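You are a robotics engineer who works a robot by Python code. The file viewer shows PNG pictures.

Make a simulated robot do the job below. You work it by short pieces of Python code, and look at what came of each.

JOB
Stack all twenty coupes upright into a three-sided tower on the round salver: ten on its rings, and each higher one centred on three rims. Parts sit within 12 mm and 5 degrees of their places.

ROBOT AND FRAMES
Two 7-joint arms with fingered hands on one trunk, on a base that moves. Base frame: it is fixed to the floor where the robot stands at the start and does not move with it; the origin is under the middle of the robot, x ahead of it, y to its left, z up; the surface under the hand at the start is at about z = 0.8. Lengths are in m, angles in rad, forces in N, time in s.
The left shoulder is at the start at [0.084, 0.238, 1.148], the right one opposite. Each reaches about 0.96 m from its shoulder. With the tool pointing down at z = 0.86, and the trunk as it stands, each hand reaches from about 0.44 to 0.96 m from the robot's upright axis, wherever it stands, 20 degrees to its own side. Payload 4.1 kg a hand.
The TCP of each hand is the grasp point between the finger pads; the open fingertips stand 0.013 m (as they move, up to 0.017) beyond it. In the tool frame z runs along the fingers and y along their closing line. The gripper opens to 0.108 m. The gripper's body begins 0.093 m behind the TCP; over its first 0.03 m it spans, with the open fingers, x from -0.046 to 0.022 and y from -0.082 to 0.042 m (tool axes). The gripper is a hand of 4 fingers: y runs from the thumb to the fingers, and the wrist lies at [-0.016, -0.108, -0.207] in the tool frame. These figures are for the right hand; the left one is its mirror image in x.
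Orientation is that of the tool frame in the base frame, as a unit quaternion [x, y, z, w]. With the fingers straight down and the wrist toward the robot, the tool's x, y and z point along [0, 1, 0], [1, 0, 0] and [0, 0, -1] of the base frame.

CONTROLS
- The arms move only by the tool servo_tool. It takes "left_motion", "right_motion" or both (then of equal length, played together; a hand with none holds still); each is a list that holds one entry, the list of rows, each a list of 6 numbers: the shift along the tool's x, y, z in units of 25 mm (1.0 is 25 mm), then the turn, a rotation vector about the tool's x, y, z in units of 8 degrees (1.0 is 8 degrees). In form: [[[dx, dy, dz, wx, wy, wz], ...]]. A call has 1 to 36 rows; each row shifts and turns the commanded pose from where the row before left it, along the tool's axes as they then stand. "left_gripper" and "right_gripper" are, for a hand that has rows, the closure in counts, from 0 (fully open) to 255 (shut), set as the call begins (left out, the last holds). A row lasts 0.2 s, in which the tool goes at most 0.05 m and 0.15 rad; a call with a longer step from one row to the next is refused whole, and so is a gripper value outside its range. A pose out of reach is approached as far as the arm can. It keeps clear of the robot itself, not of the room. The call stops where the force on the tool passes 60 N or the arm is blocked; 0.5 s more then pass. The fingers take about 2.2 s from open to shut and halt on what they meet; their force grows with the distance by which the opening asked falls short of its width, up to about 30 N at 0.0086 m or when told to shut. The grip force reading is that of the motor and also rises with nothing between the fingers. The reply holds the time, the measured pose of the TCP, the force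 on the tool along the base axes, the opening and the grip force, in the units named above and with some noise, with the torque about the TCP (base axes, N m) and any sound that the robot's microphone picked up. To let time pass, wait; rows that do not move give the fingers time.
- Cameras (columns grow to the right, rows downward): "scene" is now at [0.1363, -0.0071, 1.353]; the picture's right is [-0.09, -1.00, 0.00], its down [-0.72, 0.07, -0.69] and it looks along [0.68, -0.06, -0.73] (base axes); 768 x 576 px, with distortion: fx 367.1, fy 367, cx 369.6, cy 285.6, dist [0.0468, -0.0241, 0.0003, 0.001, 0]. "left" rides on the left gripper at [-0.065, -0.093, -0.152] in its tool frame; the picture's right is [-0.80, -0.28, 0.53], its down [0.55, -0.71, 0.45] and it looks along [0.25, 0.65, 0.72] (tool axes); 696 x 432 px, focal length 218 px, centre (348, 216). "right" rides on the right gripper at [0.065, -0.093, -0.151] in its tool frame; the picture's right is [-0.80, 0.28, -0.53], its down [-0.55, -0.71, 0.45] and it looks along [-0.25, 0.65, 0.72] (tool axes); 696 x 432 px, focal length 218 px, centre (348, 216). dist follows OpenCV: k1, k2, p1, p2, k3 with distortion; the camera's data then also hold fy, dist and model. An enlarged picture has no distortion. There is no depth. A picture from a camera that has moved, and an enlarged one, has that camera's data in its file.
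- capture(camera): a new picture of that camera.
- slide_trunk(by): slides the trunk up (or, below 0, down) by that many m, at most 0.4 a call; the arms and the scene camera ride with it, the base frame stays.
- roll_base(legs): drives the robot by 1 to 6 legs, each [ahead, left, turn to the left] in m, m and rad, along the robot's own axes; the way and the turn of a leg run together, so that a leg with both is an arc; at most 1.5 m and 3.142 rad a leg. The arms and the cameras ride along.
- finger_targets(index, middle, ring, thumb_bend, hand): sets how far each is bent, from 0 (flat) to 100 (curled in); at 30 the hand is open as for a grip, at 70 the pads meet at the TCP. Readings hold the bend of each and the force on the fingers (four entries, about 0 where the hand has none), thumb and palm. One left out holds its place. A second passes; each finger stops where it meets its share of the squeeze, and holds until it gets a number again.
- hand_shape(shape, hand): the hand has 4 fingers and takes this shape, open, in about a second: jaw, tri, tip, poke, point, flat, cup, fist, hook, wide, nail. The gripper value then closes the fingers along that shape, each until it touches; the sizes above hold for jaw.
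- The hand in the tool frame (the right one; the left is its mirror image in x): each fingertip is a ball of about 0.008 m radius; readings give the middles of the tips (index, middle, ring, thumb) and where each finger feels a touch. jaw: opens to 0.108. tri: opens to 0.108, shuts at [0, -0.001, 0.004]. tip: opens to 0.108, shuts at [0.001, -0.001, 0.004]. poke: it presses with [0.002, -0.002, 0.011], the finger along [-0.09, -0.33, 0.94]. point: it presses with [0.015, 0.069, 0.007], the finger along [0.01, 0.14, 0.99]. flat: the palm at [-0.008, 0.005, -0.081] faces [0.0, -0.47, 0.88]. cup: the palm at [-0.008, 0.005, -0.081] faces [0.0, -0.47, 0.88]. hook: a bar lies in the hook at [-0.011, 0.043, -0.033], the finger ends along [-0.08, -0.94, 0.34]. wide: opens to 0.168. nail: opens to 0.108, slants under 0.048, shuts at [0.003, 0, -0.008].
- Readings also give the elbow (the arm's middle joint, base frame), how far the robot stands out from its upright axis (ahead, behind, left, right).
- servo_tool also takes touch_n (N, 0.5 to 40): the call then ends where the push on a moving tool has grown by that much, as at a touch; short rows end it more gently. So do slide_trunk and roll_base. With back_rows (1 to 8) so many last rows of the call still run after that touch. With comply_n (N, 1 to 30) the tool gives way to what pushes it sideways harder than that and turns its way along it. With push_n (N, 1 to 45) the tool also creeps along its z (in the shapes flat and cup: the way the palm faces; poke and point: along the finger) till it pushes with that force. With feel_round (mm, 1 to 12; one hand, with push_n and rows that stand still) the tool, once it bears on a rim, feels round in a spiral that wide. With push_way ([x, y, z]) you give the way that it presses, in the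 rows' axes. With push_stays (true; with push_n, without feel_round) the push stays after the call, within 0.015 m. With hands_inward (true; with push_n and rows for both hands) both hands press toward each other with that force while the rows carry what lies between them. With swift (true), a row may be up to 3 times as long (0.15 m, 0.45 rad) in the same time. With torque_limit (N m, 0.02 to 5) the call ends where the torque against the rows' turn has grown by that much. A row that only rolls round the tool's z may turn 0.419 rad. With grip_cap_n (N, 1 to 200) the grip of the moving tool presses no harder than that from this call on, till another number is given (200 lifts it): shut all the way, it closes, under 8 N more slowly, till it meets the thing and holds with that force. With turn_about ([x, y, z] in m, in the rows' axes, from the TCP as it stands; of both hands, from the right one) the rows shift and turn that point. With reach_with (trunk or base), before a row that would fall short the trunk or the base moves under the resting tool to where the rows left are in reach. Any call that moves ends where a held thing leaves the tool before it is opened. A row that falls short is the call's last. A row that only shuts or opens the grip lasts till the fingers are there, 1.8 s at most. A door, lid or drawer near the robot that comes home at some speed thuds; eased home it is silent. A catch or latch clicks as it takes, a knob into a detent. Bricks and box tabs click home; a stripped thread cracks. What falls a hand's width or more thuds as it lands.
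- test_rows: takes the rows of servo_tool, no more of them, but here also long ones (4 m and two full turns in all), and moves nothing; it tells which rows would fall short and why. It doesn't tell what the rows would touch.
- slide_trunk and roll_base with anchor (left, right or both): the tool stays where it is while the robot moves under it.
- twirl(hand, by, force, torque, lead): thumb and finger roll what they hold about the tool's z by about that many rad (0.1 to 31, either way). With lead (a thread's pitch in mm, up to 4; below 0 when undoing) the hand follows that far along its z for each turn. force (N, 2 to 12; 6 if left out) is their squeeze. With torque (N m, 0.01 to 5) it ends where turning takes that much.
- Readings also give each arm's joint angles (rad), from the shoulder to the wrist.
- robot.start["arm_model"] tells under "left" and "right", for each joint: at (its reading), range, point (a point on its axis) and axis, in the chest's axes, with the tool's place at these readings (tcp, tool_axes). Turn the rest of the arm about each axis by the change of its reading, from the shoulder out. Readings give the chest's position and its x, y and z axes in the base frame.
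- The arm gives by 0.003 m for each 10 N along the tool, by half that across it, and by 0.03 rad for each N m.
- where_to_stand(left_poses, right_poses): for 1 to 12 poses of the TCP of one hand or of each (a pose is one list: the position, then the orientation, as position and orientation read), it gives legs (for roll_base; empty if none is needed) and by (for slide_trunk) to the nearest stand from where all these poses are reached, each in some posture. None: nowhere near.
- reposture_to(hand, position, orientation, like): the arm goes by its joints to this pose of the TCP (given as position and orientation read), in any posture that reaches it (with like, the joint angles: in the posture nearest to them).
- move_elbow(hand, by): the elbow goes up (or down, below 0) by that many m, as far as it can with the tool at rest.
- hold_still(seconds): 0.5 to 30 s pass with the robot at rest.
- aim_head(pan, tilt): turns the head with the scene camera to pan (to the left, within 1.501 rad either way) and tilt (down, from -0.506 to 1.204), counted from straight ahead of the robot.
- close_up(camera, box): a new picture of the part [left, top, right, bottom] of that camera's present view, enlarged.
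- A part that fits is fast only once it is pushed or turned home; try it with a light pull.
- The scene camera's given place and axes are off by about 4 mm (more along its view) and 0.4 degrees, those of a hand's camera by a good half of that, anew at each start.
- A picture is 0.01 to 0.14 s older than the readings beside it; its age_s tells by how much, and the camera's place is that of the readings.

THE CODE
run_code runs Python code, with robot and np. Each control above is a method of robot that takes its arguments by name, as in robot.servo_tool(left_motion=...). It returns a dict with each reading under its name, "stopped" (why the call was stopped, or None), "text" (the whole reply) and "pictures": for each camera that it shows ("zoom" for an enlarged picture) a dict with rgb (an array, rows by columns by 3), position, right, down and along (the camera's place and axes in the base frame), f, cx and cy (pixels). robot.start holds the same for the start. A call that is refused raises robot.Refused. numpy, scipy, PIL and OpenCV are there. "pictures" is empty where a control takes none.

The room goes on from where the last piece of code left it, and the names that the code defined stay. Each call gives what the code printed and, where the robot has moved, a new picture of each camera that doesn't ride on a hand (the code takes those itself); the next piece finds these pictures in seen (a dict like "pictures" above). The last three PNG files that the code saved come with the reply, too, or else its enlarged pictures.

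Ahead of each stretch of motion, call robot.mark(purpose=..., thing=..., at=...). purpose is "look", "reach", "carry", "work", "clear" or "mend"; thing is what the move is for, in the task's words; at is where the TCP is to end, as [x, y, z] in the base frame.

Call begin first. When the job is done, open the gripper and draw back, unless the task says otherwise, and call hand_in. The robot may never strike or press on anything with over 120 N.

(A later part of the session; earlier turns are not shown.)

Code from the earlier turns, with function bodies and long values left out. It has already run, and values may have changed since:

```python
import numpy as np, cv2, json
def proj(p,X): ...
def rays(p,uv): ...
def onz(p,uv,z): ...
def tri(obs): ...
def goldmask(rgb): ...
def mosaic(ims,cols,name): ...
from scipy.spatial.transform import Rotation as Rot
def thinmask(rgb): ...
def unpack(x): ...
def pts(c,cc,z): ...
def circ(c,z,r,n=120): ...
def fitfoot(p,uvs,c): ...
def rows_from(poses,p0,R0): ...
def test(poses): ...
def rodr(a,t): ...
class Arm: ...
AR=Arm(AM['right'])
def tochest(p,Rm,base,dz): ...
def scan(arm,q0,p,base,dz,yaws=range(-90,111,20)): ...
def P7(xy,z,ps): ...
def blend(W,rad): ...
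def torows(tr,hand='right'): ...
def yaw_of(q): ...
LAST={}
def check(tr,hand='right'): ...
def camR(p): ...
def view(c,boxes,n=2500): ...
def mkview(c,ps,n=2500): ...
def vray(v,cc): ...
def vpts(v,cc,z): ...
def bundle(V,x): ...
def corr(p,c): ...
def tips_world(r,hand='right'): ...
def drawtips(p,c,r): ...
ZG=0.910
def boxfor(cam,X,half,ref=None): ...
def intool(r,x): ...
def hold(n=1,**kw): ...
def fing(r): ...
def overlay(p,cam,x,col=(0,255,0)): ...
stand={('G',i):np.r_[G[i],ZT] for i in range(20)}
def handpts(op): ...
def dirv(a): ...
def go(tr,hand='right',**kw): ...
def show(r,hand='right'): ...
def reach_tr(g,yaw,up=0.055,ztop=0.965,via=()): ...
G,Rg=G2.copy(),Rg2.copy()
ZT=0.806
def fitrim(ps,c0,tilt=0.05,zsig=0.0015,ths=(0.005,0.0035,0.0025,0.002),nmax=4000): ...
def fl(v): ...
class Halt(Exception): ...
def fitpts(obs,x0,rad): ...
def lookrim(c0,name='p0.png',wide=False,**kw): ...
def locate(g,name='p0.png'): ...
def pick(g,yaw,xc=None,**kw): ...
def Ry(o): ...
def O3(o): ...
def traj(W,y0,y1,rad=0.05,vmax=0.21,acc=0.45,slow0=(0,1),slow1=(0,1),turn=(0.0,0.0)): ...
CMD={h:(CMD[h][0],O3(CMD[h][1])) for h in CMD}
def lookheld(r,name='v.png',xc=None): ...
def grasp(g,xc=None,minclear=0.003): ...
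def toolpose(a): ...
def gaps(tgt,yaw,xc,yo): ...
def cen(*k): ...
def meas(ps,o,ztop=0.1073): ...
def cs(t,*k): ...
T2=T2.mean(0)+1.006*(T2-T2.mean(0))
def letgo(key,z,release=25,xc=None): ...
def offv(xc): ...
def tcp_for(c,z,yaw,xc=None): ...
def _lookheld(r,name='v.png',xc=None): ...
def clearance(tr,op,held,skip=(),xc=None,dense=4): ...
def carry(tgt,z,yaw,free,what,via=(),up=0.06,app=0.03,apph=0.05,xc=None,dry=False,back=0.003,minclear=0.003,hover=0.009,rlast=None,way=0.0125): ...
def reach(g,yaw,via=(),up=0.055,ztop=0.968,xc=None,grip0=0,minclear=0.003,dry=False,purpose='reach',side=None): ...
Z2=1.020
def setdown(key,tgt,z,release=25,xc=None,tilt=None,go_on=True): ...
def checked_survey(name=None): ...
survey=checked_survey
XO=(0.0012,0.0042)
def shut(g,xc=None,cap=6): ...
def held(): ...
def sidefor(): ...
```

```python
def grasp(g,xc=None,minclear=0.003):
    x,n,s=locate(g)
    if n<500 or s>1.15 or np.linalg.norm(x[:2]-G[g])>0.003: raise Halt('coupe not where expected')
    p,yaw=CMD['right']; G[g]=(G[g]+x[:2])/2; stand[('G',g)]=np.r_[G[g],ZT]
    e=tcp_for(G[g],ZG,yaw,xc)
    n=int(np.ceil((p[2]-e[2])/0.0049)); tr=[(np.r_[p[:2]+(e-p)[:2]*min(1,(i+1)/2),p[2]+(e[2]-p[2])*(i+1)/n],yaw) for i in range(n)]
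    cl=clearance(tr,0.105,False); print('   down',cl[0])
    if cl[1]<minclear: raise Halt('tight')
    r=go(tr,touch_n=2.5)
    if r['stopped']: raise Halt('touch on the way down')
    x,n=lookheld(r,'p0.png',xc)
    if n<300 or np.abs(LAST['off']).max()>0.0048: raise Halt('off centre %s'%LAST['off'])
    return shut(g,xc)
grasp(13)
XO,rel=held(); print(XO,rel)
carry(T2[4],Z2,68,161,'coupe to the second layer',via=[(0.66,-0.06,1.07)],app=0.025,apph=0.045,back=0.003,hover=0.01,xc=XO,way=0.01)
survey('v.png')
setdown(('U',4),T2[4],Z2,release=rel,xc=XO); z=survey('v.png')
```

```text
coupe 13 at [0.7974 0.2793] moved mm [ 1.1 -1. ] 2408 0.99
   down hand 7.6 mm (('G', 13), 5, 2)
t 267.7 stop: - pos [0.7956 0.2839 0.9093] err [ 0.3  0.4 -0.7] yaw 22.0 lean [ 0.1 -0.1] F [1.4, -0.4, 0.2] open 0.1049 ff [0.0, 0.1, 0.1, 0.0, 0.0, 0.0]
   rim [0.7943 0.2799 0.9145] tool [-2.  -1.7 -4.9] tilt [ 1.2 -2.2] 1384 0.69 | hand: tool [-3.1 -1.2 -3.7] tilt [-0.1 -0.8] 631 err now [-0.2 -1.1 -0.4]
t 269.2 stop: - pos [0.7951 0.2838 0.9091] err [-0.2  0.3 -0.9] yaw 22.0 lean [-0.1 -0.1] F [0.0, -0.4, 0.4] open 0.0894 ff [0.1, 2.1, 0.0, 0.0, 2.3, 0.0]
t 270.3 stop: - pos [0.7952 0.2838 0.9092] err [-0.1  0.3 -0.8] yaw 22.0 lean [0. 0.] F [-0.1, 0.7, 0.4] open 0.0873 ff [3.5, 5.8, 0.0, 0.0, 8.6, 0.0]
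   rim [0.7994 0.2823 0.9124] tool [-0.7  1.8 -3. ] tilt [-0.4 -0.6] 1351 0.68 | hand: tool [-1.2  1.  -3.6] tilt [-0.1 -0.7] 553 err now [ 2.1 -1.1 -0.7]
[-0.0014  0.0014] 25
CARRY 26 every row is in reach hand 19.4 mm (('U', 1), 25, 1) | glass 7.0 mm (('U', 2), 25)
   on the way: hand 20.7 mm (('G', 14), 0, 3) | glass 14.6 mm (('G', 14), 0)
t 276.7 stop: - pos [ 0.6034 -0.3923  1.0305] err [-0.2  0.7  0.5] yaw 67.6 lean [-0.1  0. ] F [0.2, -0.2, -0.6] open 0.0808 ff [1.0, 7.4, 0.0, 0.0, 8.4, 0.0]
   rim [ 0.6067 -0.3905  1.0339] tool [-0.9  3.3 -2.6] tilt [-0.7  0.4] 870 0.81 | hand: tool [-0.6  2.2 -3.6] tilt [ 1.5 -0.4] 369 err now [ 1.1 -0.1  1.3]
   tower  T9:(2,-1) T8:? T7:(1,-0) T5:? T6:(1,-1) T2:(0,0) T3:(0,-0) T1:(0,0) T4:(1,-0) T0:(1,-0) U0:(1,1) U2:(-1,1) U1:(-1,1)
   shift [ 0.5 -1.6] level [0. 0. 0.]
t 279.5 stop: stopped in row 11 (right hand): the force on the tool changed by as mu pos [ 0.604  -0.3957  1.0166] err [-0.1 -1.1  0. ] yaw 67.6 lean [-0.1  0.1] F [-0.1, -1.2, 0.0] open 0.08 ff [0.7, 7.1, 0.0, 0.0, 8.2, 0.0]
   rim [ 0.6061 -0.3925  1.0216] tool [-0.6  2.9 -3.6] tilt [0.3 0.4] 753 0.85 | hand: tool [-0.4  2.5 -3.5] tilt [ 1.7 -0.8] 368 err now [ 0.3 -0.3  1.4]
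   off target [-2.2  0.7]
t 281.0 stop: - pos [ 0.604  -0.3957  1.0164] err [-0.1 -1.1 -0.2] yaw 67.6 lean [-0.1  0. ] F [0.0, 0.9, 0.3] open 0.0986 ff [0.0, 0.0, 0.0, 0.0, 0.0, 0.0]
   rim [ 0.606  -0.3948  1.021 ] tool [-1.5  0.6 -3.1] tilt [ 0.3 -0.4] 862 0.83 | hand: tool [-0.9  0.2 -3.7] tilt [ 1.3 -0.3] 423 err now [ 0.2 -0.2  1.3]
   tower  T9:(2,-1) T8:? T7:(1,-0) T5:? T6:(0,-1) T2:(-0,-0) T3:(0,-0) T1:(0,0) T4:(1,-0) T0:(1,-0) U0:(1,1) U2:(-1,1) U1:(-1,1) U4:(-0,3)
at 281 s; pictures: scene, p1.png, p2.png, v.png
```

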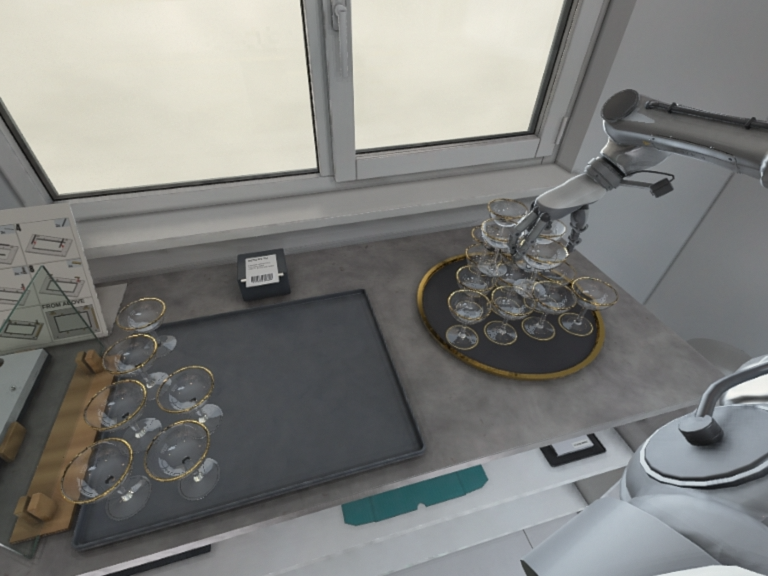

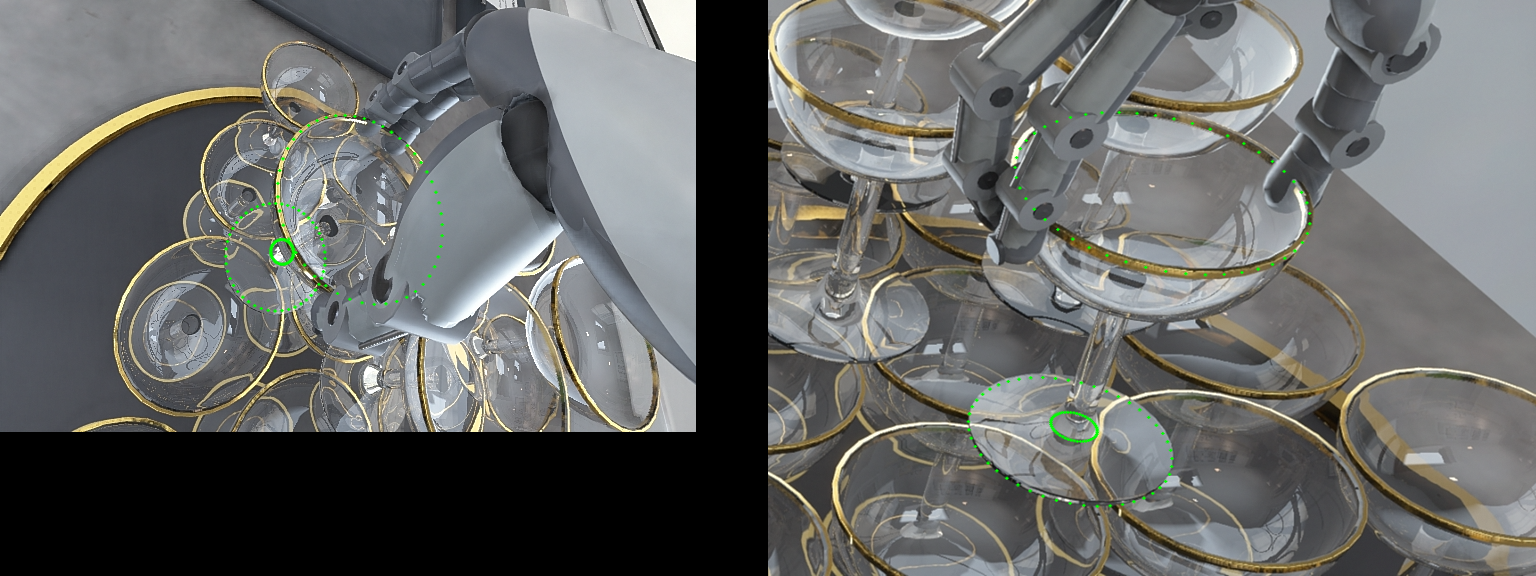

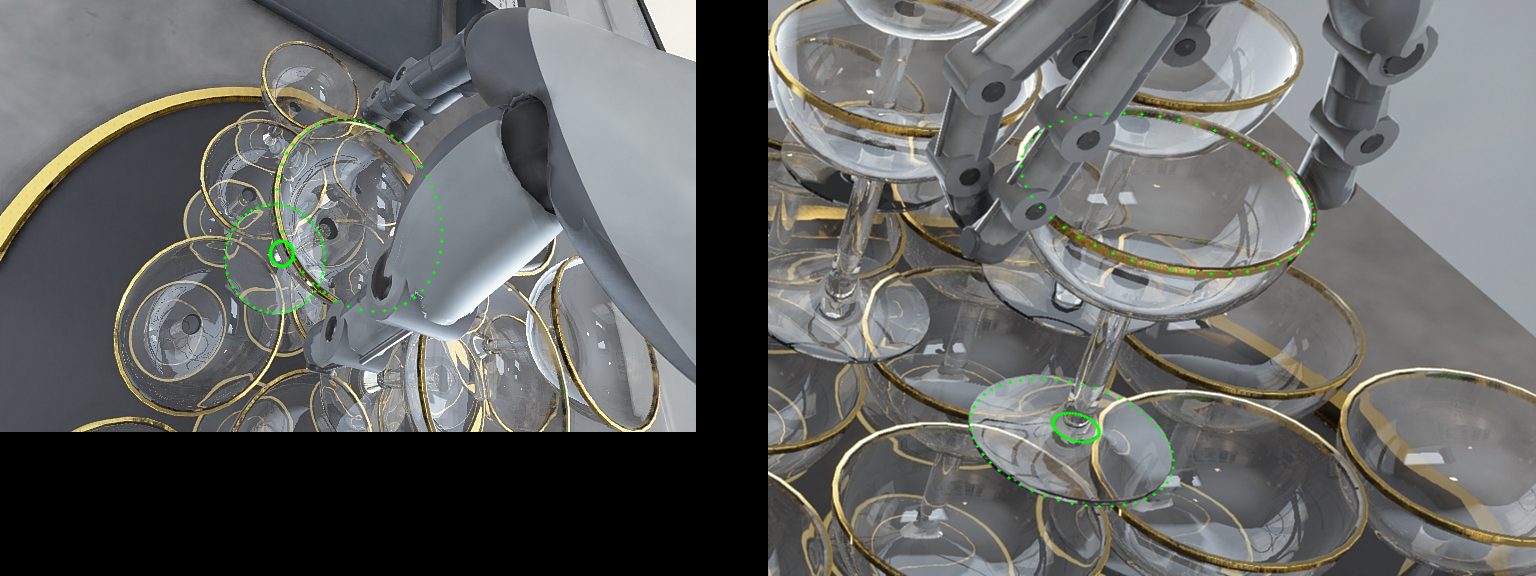

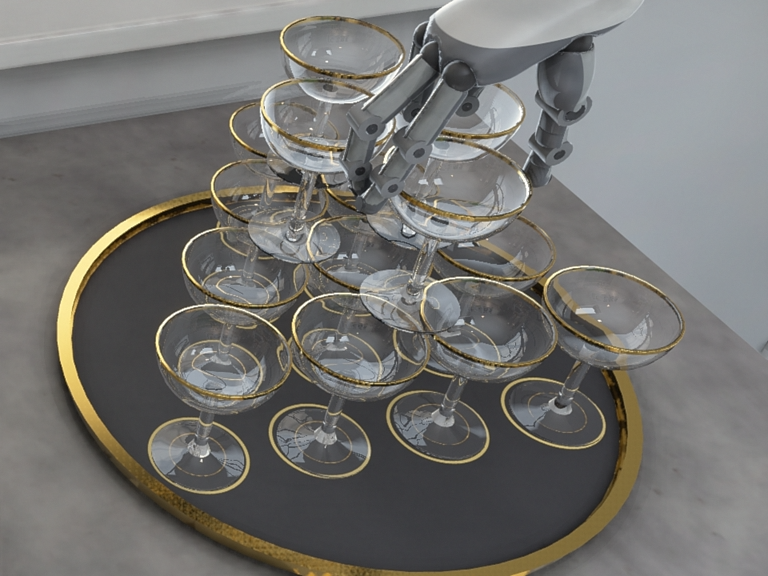

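```python
stand[('U',4)][:2]+=[0,0.001]
reach(8,22,via=[(0.63,-0.2,1.075)],ztop=0.98); grasp(8)
XO,rel=held(); print(XO,rel)
opts=[dict(via=[(0.60,0.02,1.06),(0.475,-0.39,1.075)],app=0.05,apph=0.045),dict(via=[(0.62,0.03,1.12),(0.59,-0.28,1.175)],app=0.025,apph=0.145,rlast=0.06)]
for o_ in opts:
    tr=carry(T2[5],Z2,-47,225,'',back=0.003,hover=0.01,xc=XO,dry=True,**o_)
    if check(tr).startswith('every'): break
carry(T2[5],Z2,-47,225,'coupe to the second layer',back=0.003,hover=0.01,xc=XO,way=0.011,**o_)
survey('v.png')
setdown(('U',5),T2[5],Z2,release=rel,xc=XO); z=survey('v.png')
```

```text
REACH 8 23 every row is in reach hand 6.2 mm (('U', 4), 1, 0)
t 286.6 stop: - pos [0.6943 0.3059 0.9403] err [ 2.6 -1.2 -0.7] yaw 22.2 lean [-0.2 -0. ] F [0.4, -0.3, 0.0] open 0.1043 ff [0.0, 0.1, 0.0, 0.0, 0.1, 0.0]
   coupe 8 at [0.6922 0.3031] moved mm [-1.  -0.3] 2560 0.81
   down hand 7.6 mm (('G', 8), 5, 2)
t 289.0 stop: - pos [0.6903 0.3069 0.9103] err [-0.9 -0.1  0.3] yaw 22.2 lean [-0.1  0.1] F [0.0, -0.1, -0.2] open 0.1043 ff [0.0, 0.0, 0.0, 0.0, 0.0, 0.1]
   rim [0.6911 0.3029 0.916 ] tool [-1.8 -1.8 -4.3] tilt [ 0.7 -1.4] 1356 0.84 | hand: tool [-3.1 -1.4 -3.5] tilt [ 0.2 -0.2] 555 err now [ 0.8 -1.7  1.7]
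t 291.3 stop: - pos [0.6902 0.3066 0.9104] err [-1.  -0.4  0.4] yaw 22.2 lean [-0.3  0. ] F [-0.5, 0.1, 0.3] open 0.0815 ff [2.8, 2.9, 0.0, 0.0, 6.3, 0.0]
   rim [0.6825 0.3002 0.916 ] tool [ -0.9 -10.6  -4.2] tilt [ 0.3 -1.2] 1377 0.86 | hand: tool [ -2.  -10.4  -3.5] tilt [ 0.2 -0.3] 576 err now [ 0.7 -2.   1.8]
   tips [[0.0091, 0.0376, 0.0036], [-0.0089, 0.0388, 0.0036], [-0.0273, -0.0083, -0.0627], [-0.0075, -0.0602, 0.0027]] bend [48.0, 47.0, 97.0, 32.0] touch [[0.0079, 0.0311, 0.0032], [-0.0075, 0.0337, 0.0037], None, [-0.0065, -0.0521, -0.0015]] meanF [0.11, -0.06, 0.08]
Traceback (most recent call last):
  File "code56", line 3, in <module>
    reach(8,22,via=[(0.63,-0.2,1.075)],ztop=0.98); grasp(8)
                                                   ~~~~~^^^
  File "code55", line 14, in grasp
    return shut(g,xc)
  File "code54", line 9, in shut
    if f[4]<3 or min(f[0],f[1])<0.8 or not 0.072<r['right_opening']<0.089 or np.degrees(np.hypot(*x[3:]))>3 or np.abs(LAST['off']).max()>0.007: fing(r); raise Halt('grip')
                                                                                                                                                         ^^^^^^^^^^^^^^^^^^
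Halt: grip
at 291 s; pictures: scene, p0.png
```

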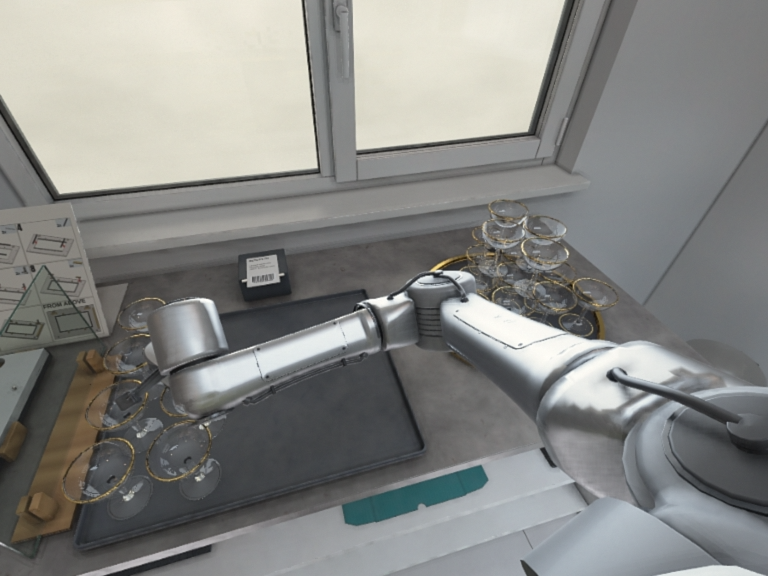

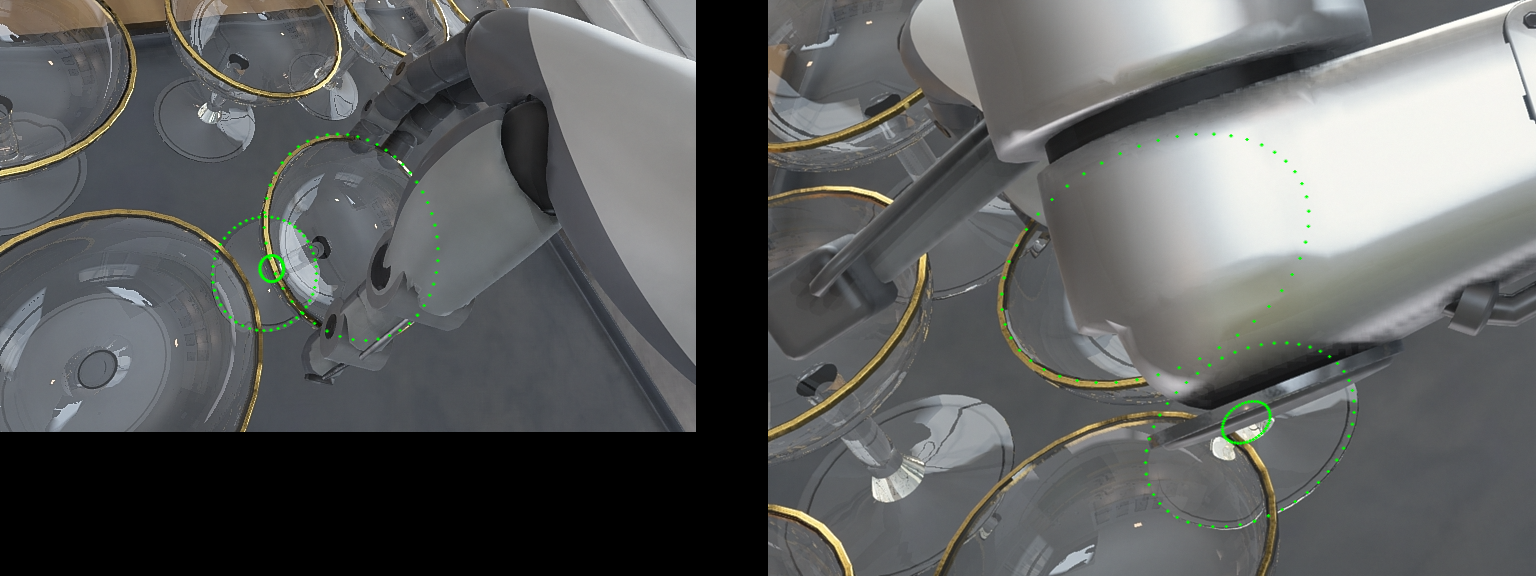

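```python
XO=(-0.0018,-0.0104)
opts=[dict(via=[(0.62,0.02,1.06),(0.475,-0.39,1.075)],app=0.05,apph=0.045),dict(via=[(0.64,0.03,1.12),(0.59,-0.28,1.175)],app=0.025,apph=0.145,rlast=0.06)]
for o_ in opts:
    tr=carry(T2[5],Z2,-47,225,'',back=0.003,hover=0.01,xc=XO,dry=True,**o_)
```

```text
CARRY 30 right hand would fall short: row 11, 12, 13, 14, 15 (row 11: joint 4, 6 at its end (1 is at the shoulder); short by 0.021 m and 0.035 rad; another posture of the arm reaches the last pose; with reach_with the robot looks for a place from which the rows are in reach) hand 15.6 mm (('G', 3), 0, 2) | glass 6.4 mm (('U', 4), 29)
   on the way: hand 15.6 mm (('G', 3), 0, 2) | glass 6.9 mm (('G', 3), 0)
CARRY 32 every row is in reach hand 15.6 mm (('G', 3), 0, 2) | glass 6.4 mm (('U', 4), 31)
   on the way: hand 15.6 mm (('G', 3), 0, 2) | glass 6.9 mm (('G', 3), 0)
at 291 s; pictures: scene
```

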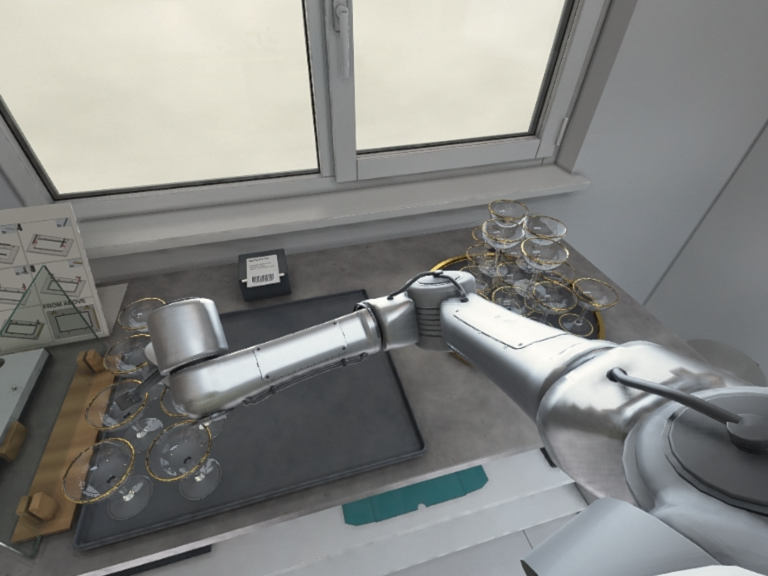

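```python
e=tr[-1][0]; cf=clearance([t for t in tr if np.linalg.norm(t[0]-e)>0.045],0.084,True,skip=[('G',3),('G',9)],xc=XO); print(cf[0])
assert min(cf[1:])>0.015
carry(T2[5],Z2,-47,225,'coupe to the second layer',back=0.003,hover=0.01,xc=XO,way=0.006,**opts[1])
fing(LAST['r']); survey('v.png')
setdown(('U',5),T2[5],Z2,release=0,xc=XO); z=survey('v.png')
```

```text
hand 51.2 mm (('G', 14), 0, 3) | glass 30.9 mm (('U', 4), 26)
CARRY 32 every row is in reach hand 15.6 mm (('G', 3), 0, 2) | glass 6.4 mm (('U', 4), 31)
   on the way: hand 15.6 mm (('G', 3), 0, 2) | glass 6.9 mm (('G', 3), 0)
t 298.9 stop: - pos [ 0.5841 -0.4891  1.033 ] err [-0.3  1.   3. ] yaw -46.9 lean [0.1 0. ] F [0.4, 0.1, -0.5] open 0.0788 ff [2.6, 3.0, 0.0, 0.1, 5.7, 0.1]
   rim [ 0.575  -0.4851  1.0323] tool [-1.4 -8.8  0.3] tilt [-0.8 -0.6] 1144 0.81 | hand: tool [ -1.3 -10.8  -3.4] tilt [-0.6 -1. ] 335 err now [-2.4 -0.5  2.5]
   tips [[0.0098, 0.0363, 0.0049], [-0.0094, 0.0377, 0.0058], [-0.0275, -0.0046, -0.0705], [-0.007, -0.059, 0.0018]] bend [49.0, 47.0, 100.0, 34.0] touch [[0.0088, 0.031, 0.0026], [-0.0075, 0.0329, 0.0032], None, [-0.006, -0.0532, 0.0002]] meanF None
   tower  T9:(2,-1) T8:(2,-1) T7:(1,-0) T5:? T6:(0,-1) T2:(0,-0) T3:(0,-1) T1:(0,-0) T4:(1,-0) T0:(1,-0) U0:(1,0) U2:(-1,1) U1:(-1,1) U4:(-1,1)
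   shift [2.  3.8] level [0. 0. 0.]
t 301.6 stop: stopped in row 11 (right hand): the force on the tool changed by as mu pos [ 0.5865 -0.4858  1.0227] err [0.1 0.5 0. ] yaw -46.8 lean [-0.1  0.2] F [-0.1, 0.1, 0.9] open 0.0803 ff [3.1, 2.3, 0.0, 0.1, 5.7, 0.0]
   rim [ 0.5779 -0.4799  1.022 ] tool [ -2.5 -10.1   0.9] tilt [-1.3 -0.2] 1034 0.82 | hand: tool [ -1.3 -11.3  -3.5] tilt [-0.8 -0.9] 326 err now [0.1 0.7 0.2]
   off target [-0.2  1.7]
t 303.2 stop: - pos [ 0.5866 -0.4859  1.0226] err [ 0.2  0.4 -0.1] yaw -46.8 lean [0.  0.3] F [-0.2, 0.6, 0.3] open 0.1057 ff [0.0, 0.0, 0.0, 0.0, 0.0, 0.0]
   rim [ 0.5799 -0.4813  1.0211] tool [-2.  -7.9  1.7] tilt [ 0.1 -0.7] 1142 0.8 | hand: tool [-0.5 -9.6 -3.1] tilt [ 0.9 -2. ] 349 err now [0.3 0.6 0.1]
   tower  T9:(2,-1) T8:? T7:(1,-0) T5:? T6:? T2:(0,-0) T3:(0,-1) T1:(0,0) T4:(1,-0) T0:(1,-0) U0:(1,0) U2:(-1,1) U1:(-1,1) U4:(-1,1) U5:(-1,3)
at 303 s; pictures: scene, p1.png, p2.png, v.png
```

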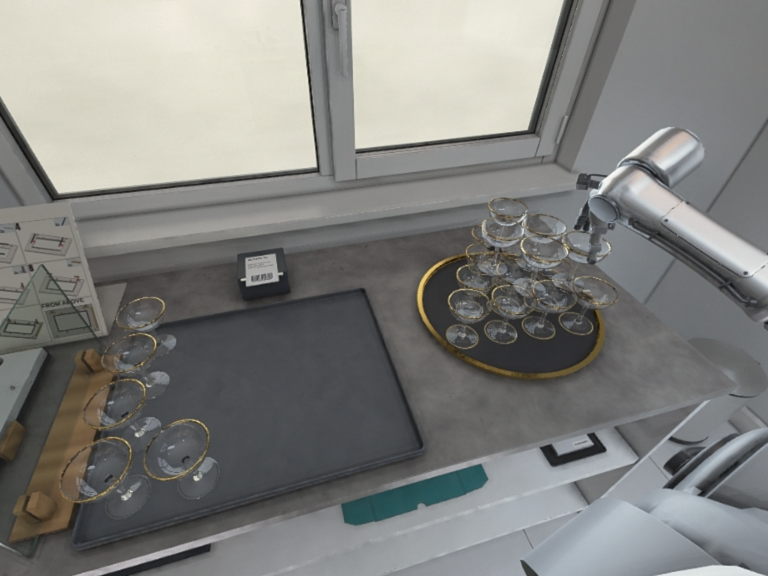

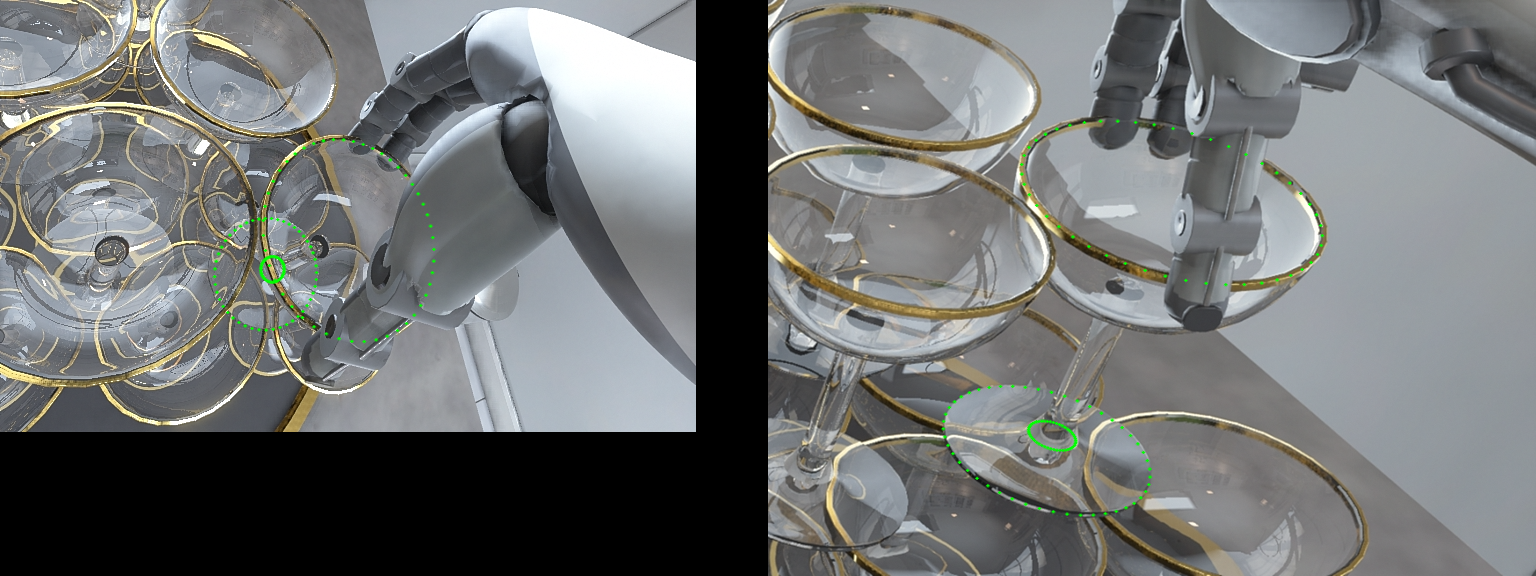

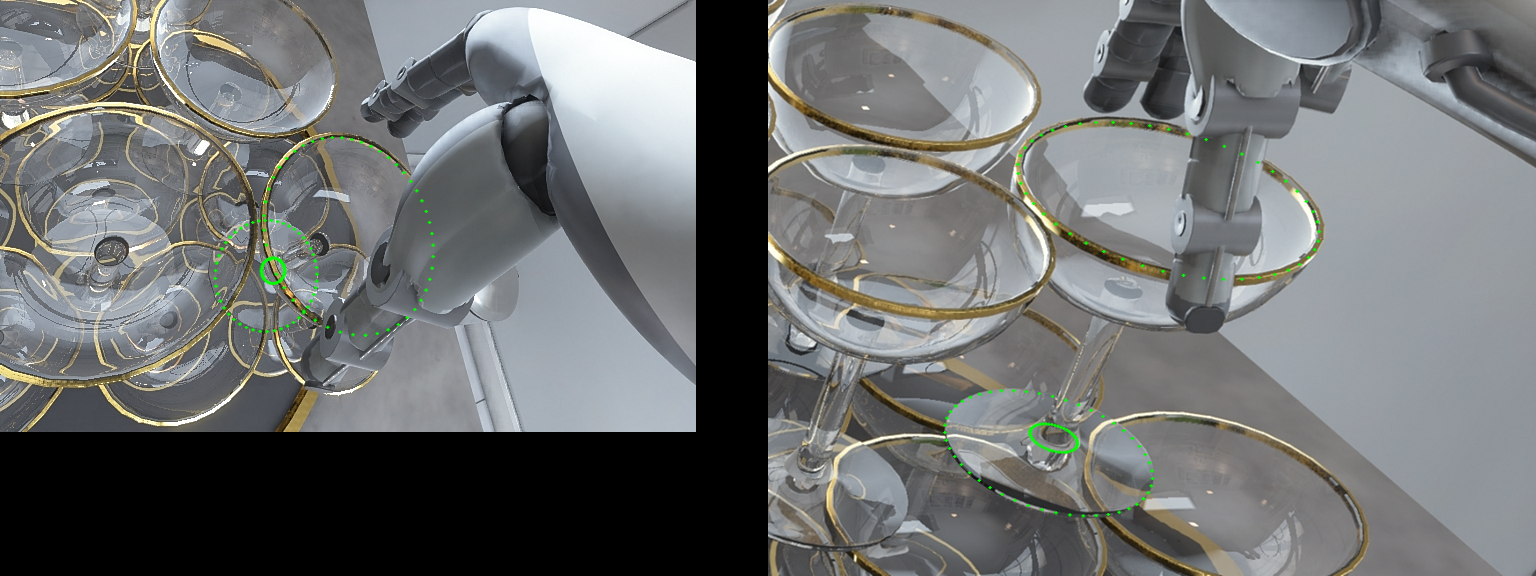

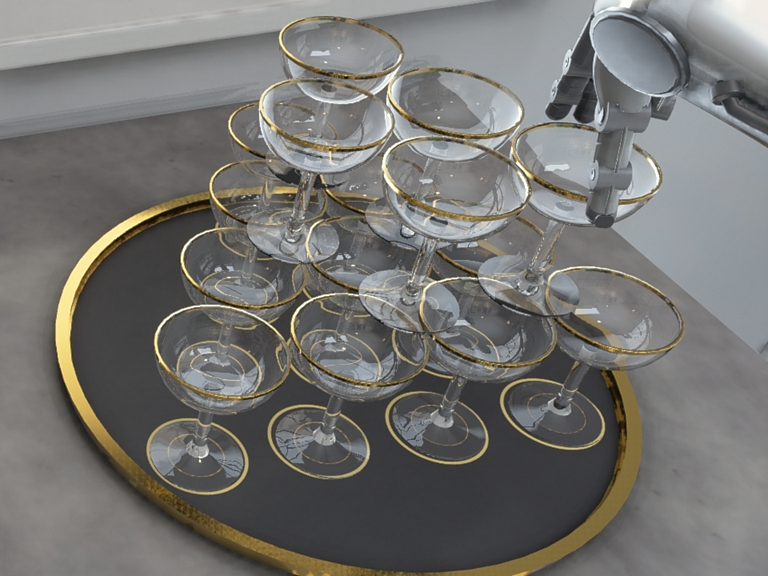

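```python
print(LAST['r']['right_elbow'],LAST['r']['right_joint angles'])
stand[('U',5)][:2]+=[-0.001,0.001]
def shut(g,xc=None,cap=6):
    r=hold(2,right_gripper=255,grip_cap_n=cap); f=r['right_finger forces']
    if f[4]<3 or min(f[0],f[1])<1.0:
        r=hold(3,right_gripper=255,grip_cap_n=10); f=r['right_finger forces']
    stand.pop(('G',g),None); t=np.array(r['right_fingertips'])
    guess=(offv(xc)[0]+0.002,float((t[1,1]+t[3,1])/2)); x,n=lookheld(r,'p0.png',guess); LAST['xo']=np.array(guess)+LAST['off']
    if f[4]<3 or min(f[0],f[1])<0.8 or not 0.072<r['right_opening']<0.089 or np.degrees(np.hypot(*x[3:]))>3 or np.abs(LAST['off']).max()>0.004: fing(r); raise Halt('grip')
    return r
def held():
    xo=LAST['xo'].copy(); return xo,(25 if abs(xo[1])<0.002 else 0)
reach(3,24,via=[(0.66,-0.25,1.08),(0.63,0.10,1.02)],ztop=0.98,side=(0.0,-0.007),minclear=-0.003); print(LAST['r']['right_elbow']); grasp(3)
XO,rel=held(); print(XO,rel)
carry(T2[3],Z2,13,101,'coupe to the second layer',via=[(0.65,0.0,1.06)],app=0.025,apph=0.045,back=0.003,hover=0.01,xc=XO,way=0.01)
survey('v.png')
setdown(('U',3),T2[3],Z2,release=rel,xc=XO); z=survey('v.png')
```

```text
[0.1744, -0.3767, 1.1286] [-0.131, 1.258, 0.295, 1.84, 0.792, -1.414, 0.935]
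REACH 3 28 every row is in reach hand -0.5 mm (('U', 5), 0, 2)
t 310.0 stop: - pos [0.5894 0.3295 0.94  ] err [ 1.3 -0.9 -1. ] yaw 23.7 lean [0.1 0.2] F [0.0, 0.0, 0.7] open 0.1057 ff [0.0, 0.1, 0.0, 0.0, 0.0, 0.1]
[0.4991, -0.0448, 1.0231]
   coupe 3 at [0.5889 0.3264] moved mm [-0.8 -0.3] 2661 0.69
   down hand 7.6 mm (('G', 3), 5, 2)
t 311.7 stop: - pos [0.5895 0.332  0.9084] err [ 1.8  1.8 -1.6] yaw 23.7 lean [0.2 0. ] F [-0.6, 0.4, -1.0] open 0.1057 ff [0.0, 0.0, 0.0, 0.0, 0.0, 0.0]
   rim [0.5881 0.3265 0.9145] tool [-1.9 -3.6 -5.4] tilt [ 2.7 -2.2] 1522 0.65 | hand: tool [-2.8 -2.1 -3.5] tilt [ 1.  -1.2] 897 err now [ 3.  -0.5 -0.9]
t 313.4 stop: - pos [0.5893 0.3322 0.9084] err [ 1.6  2.  -1.6] yaw 23.7 lean [0.1 0.2] F [-0.8, 0.2, 0.0] open 0.0809 ff [2.7, 3.1, 0.1, 0.0, 5.9, 0.0]
   rim [0.5915 0.3286 0.9145] tool [-1.6  0.5 -5.3] tilt [ 3.5 -2.1] 1397 0.63 | hand: tool [-2.7  2.6 -3.6] tilt [ 0.2 -0.8] 759 err now [ 2.8 -0.3 -0.9]
   tips [[0.0084, 0.0482, 0.0044], [-0.009, 0.0515, 0.0037], [-0.0279, -0.0072, -0.0619], [-0.0055, -0.0458, 0.0036]] bend [39.0, 38.0, 97.0, 41.0] touch [[0.0095, 0.0435, -0.0018], [-0.0093, 0.0443, 0.0017], None, [-0.0034, -0.0395, -0.0031]] meanF [0.12, -0.08, 0.0]
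Traceback (most recent call last):
  File "code59", line 14, in <module>
    reach(3,24,via=[(0.66,-0.25,1.08),(0.63,0.10,1.02)],ztop=0.98,side=(0.0,-0.007),minclear=-0.003); print(LAST['r']['right_elbow']); grasp(3)
                                                                                                                                       ~~~~~^^^
  File "code55", line 14, in grasp
    return shut(g,xc)
  File "code59", line 10, in shut
    if f[4]<3 or min(f[0],f[1])<0.8 or not 0.072<r['right_opening']<0.089 or np.degrees(np.hypot(*x[3:]))>3 or np.abs(LAST['off']).max()>0.004: fing(r); raise Halt('grip')
                                                                                                                                                         ^^^^^^^^^^^^^^^^^^
Halt: grip
at 313 s; pictures: scene, p0.png
```

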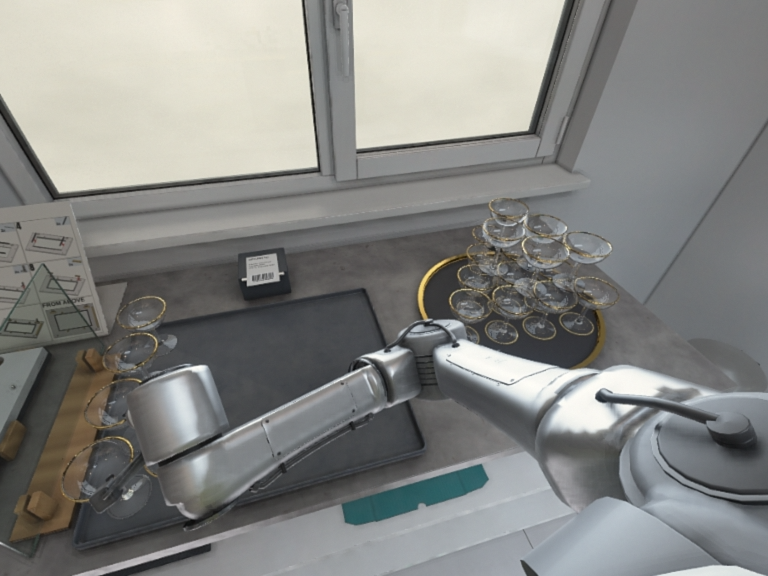

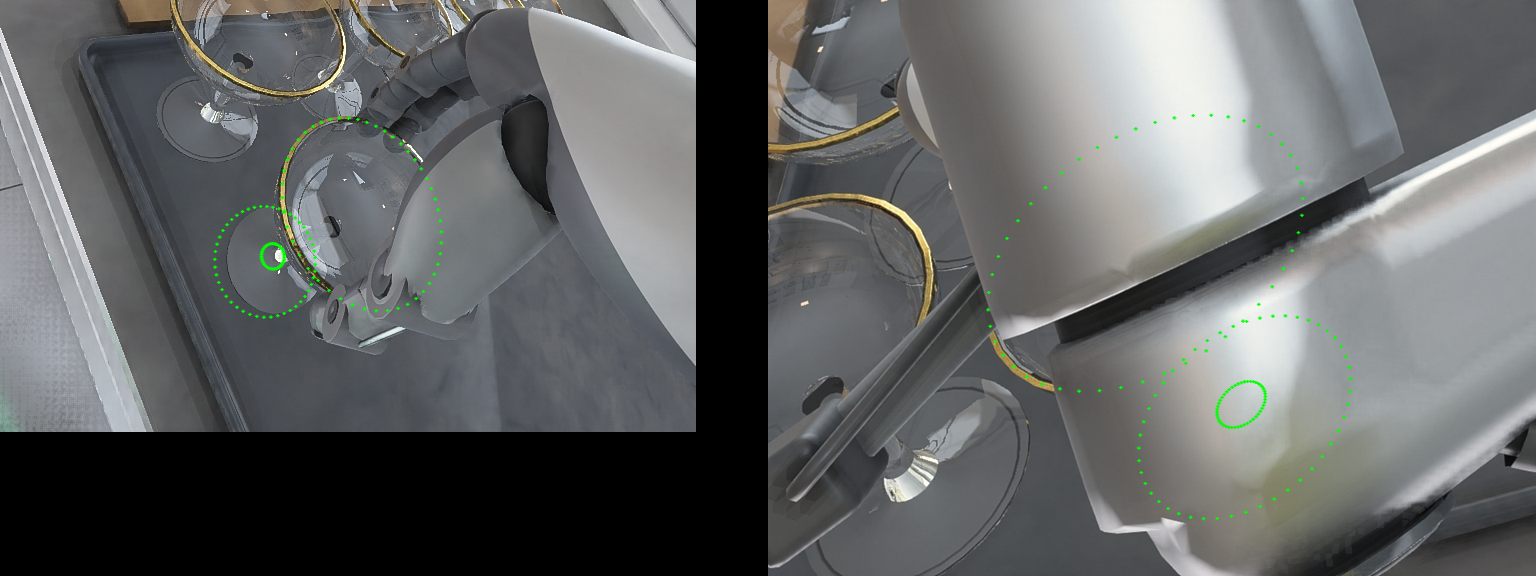

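```python
def armclear(tr,r=None):
    r=r or LAST['rr']; q=np.array(r['right_joint angles']); C=np.array(r['chest axes']).T; c0=np.array(r['chest position']); best=(9,); els=[]
    for i,(p,o) in enumerate(tr):
        q,e,m,el=AR.ik(C.T@(p-c0),C.T@Ry(o),q,it=8); x,Rm,P,Ax=AR.fk(q); P=P@C.T+c0
        w=P[4]+(C@Ax[4])*((P[5]-P[4])@(C@Ax[4])); els.append(P[3])
        pts_=np.array([P[3]+(w-P[3])*t for t in np.linspace(0,1,10)]+[P[5]]); rad=np.r_[0.08,0.08,0.07,np.full(8,0.06)]
        for k,ob in stand.items():
            d=np.hypot(np.maximum(0,np.linalg.norm(pts_[:,:2]-ob[:2],axis=1)-0.045),np.maximum(0,pts_[:,2]-ob[2]-0.108))-rad
            if d.min()<best[0]: best=(d.min(),k,i)
    print('   forearm clearance %.0f mm'%(best[0]*1000),best[1:],'elbow at end',np.round(els[-1],3)); return best[0]
_show=show
def show(r,hand='right'):
    LAST['rr']=r; _show(r,hand)
LAST['rr']=LAST['r']
_check=check
def check(tr,hand='right'):
    c=_check(tr,hand)
    return c if armclear(tr)>0.025 else 'forearm too near'
def _lookheld(r,name='v.png',xc=None):
    a=robot.close_up(camera='right',box=[200,150,480,380])['pictures']['zoom']; r=toolpose(a)
    LAST['now']=r
    M=Rot.from_quat(r['right_orientation']).as_matrix(); c0=np.array(r['right_position'])+M@np.r_[offv(xc),-0.0035]
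    X=np.vstack([circ(c0,c0[2]+0.02,0.06),circ(c0,c0[2]-0.11,0.05)]); ps=[(a,'right')]
    bx=boxfor('scene',X,4)
    if bx[2]-bx[0]>30 and bx[3]-bx[1]>30: ps.append((robot.close_up(camera='scene',box=bx)['pictures']['zoom'],'scene'))
    xh,nh,sh=fitrim(ps[:1],c0,tilt=0.03,zsig=0.001); x,n,s=(xh,nh,sh) if c0[1]>0.1 else fitrim(ps,c0)
    LAST['off']=intool(r,x)[:2]-offv(xc); LAST['ps']=ps
    print('   rim',x[:3],'tool',np.round(intool(r,x)*1000,1),'tilt',np.round(np.degrees(x[3:]),1),n,round(s,2),'| hand: tool',np.round(intool(r,xh)*1000,1),'tilt',np.round(np.degrees(xh[3:]),1),nh,'err now',np.round((np.array(r['right_position'])-CMD['right'][0])*1000,1))
    if name: mosaic([overlay(p,c,x) for p,c in ps],2,name)
    return x,n
XO=(-0.0025,0.0022); rel=10
carry(T2[3],Z2,13,101,'coupe to the second layer',via=[(0.65,0.0,1.06)],app=0.025,apph=0.045,back=0.003,hover=0.01,xc=XO,way=0.01)
print(LAST['rr']['right_elbow']); survey('v.png')
setdown(('U',3),T2[3],Z2,release=rel,xc=XO); z=survey('v.png')
```

```text
forearm clearance 110 mm (('U', 4), 8) elbow at end [ 0.195 -0.385  1.198]
CARRY 23 every row is in reach hand 18.5 mm (('G', 4), 0, 3) | glass 7.6 mm (('U', 1), 22)
   on the way: hand 18.5 mm (('G', 4), 0, 3) | glass 15.0 mm (('G', 4), 0)
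t 319.3 stop: - pos [ 0.6365 -0.298   1.0288] err [ 1.2  0.9 -1.2] yaw 13.1 lean [-0.1 -0.2] F [-0.6, 0.7, -0.8] open 0.0785 ff [3.4, 3.2, 0.1, 0.0, 6.5, 0.0]
   rim [ 0.6396 -0.3022  1.03  ] tool [-2.9  3.5 -1.2] tilt [ 1.5 -0.7] 1044 0.8 | hand: tool [-2.8  2.5 -3.6] tilt [ 0.5 -0.9] 364 err now [ 0.2 -1.2 -1.3]
[0.1936, -0.3864, 1.1918]
   tower  T9:? T8:? T7:(1,-0) T5:(1,-1) T6:? T2:(0,-0) T3:(0,-1) T1:(0,-0) T4:(1,-1) T0:(1,-0) U0:? U2:(-1,2) U1:(-1,1) U4:(-1,0) U5:(-0,2)
   shift [ 0.  -1.4] level [ 0.  0. -0.]
t 321.8 stop: stopped in row 10 (right hand): the force on the tool changed by as mu pos [ 0.6372 -0.2999  1.0188] err [1.8 0.4 0. ] yaw 13.1 lean [-0.3 -0.2] F [-1.6, -0.3, -0.1] open 0.0785 ff [3.4, 3.3, 0.0, 0.0, 6.5, 0.0]
   rim [ 0.6402 -0.3038  1.0204] tool [-2.8  3.  -2.6] tilt [ 1.  -0.4] 949 0.78 | hand: tool [-2.7  2.4 -3.7] tilt [ 0.  -1.2] 338 err now [ 1.2 -1.4 -1. ]
   off target [ 1.6 -0. ]
t 323.5 stop: - pos [ 0.6372 -0.2999  1.0188] err [1.8 0.4 0. ] yaw 13.1 lean [-0.1 -0.2] F [-1.0, -0.3, -0.9] open 0.1044 ff [0.0, 0.1, 0.0, 0.0, 0.0, 0.0]
   rim [ 0.6384 -0.3034  1.02  ] tool [-2.   1.5 -2.1] tilt [ 0.4 -0.1] 1023 0.77 | hand: tool [-1.7  0.2 -3.5] tilt [ 0.6 -1.7] 387 err now [ 1.2 -1.5 -0.9]
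   tower  T9:? T8:? T7:(1,-0) T5:? T6:? T2:(0,-0) T3:(0,-1) T1:(0,-0) T4:(1,-1) T0:(1,-0) U0:? U2:(-1,0) U1:(-1,1) U4:(-1,-0) U5:(-0,2) U3:(-2,3)
at 323 s; pictures: scene, p1.png, p2.png, v.png
```

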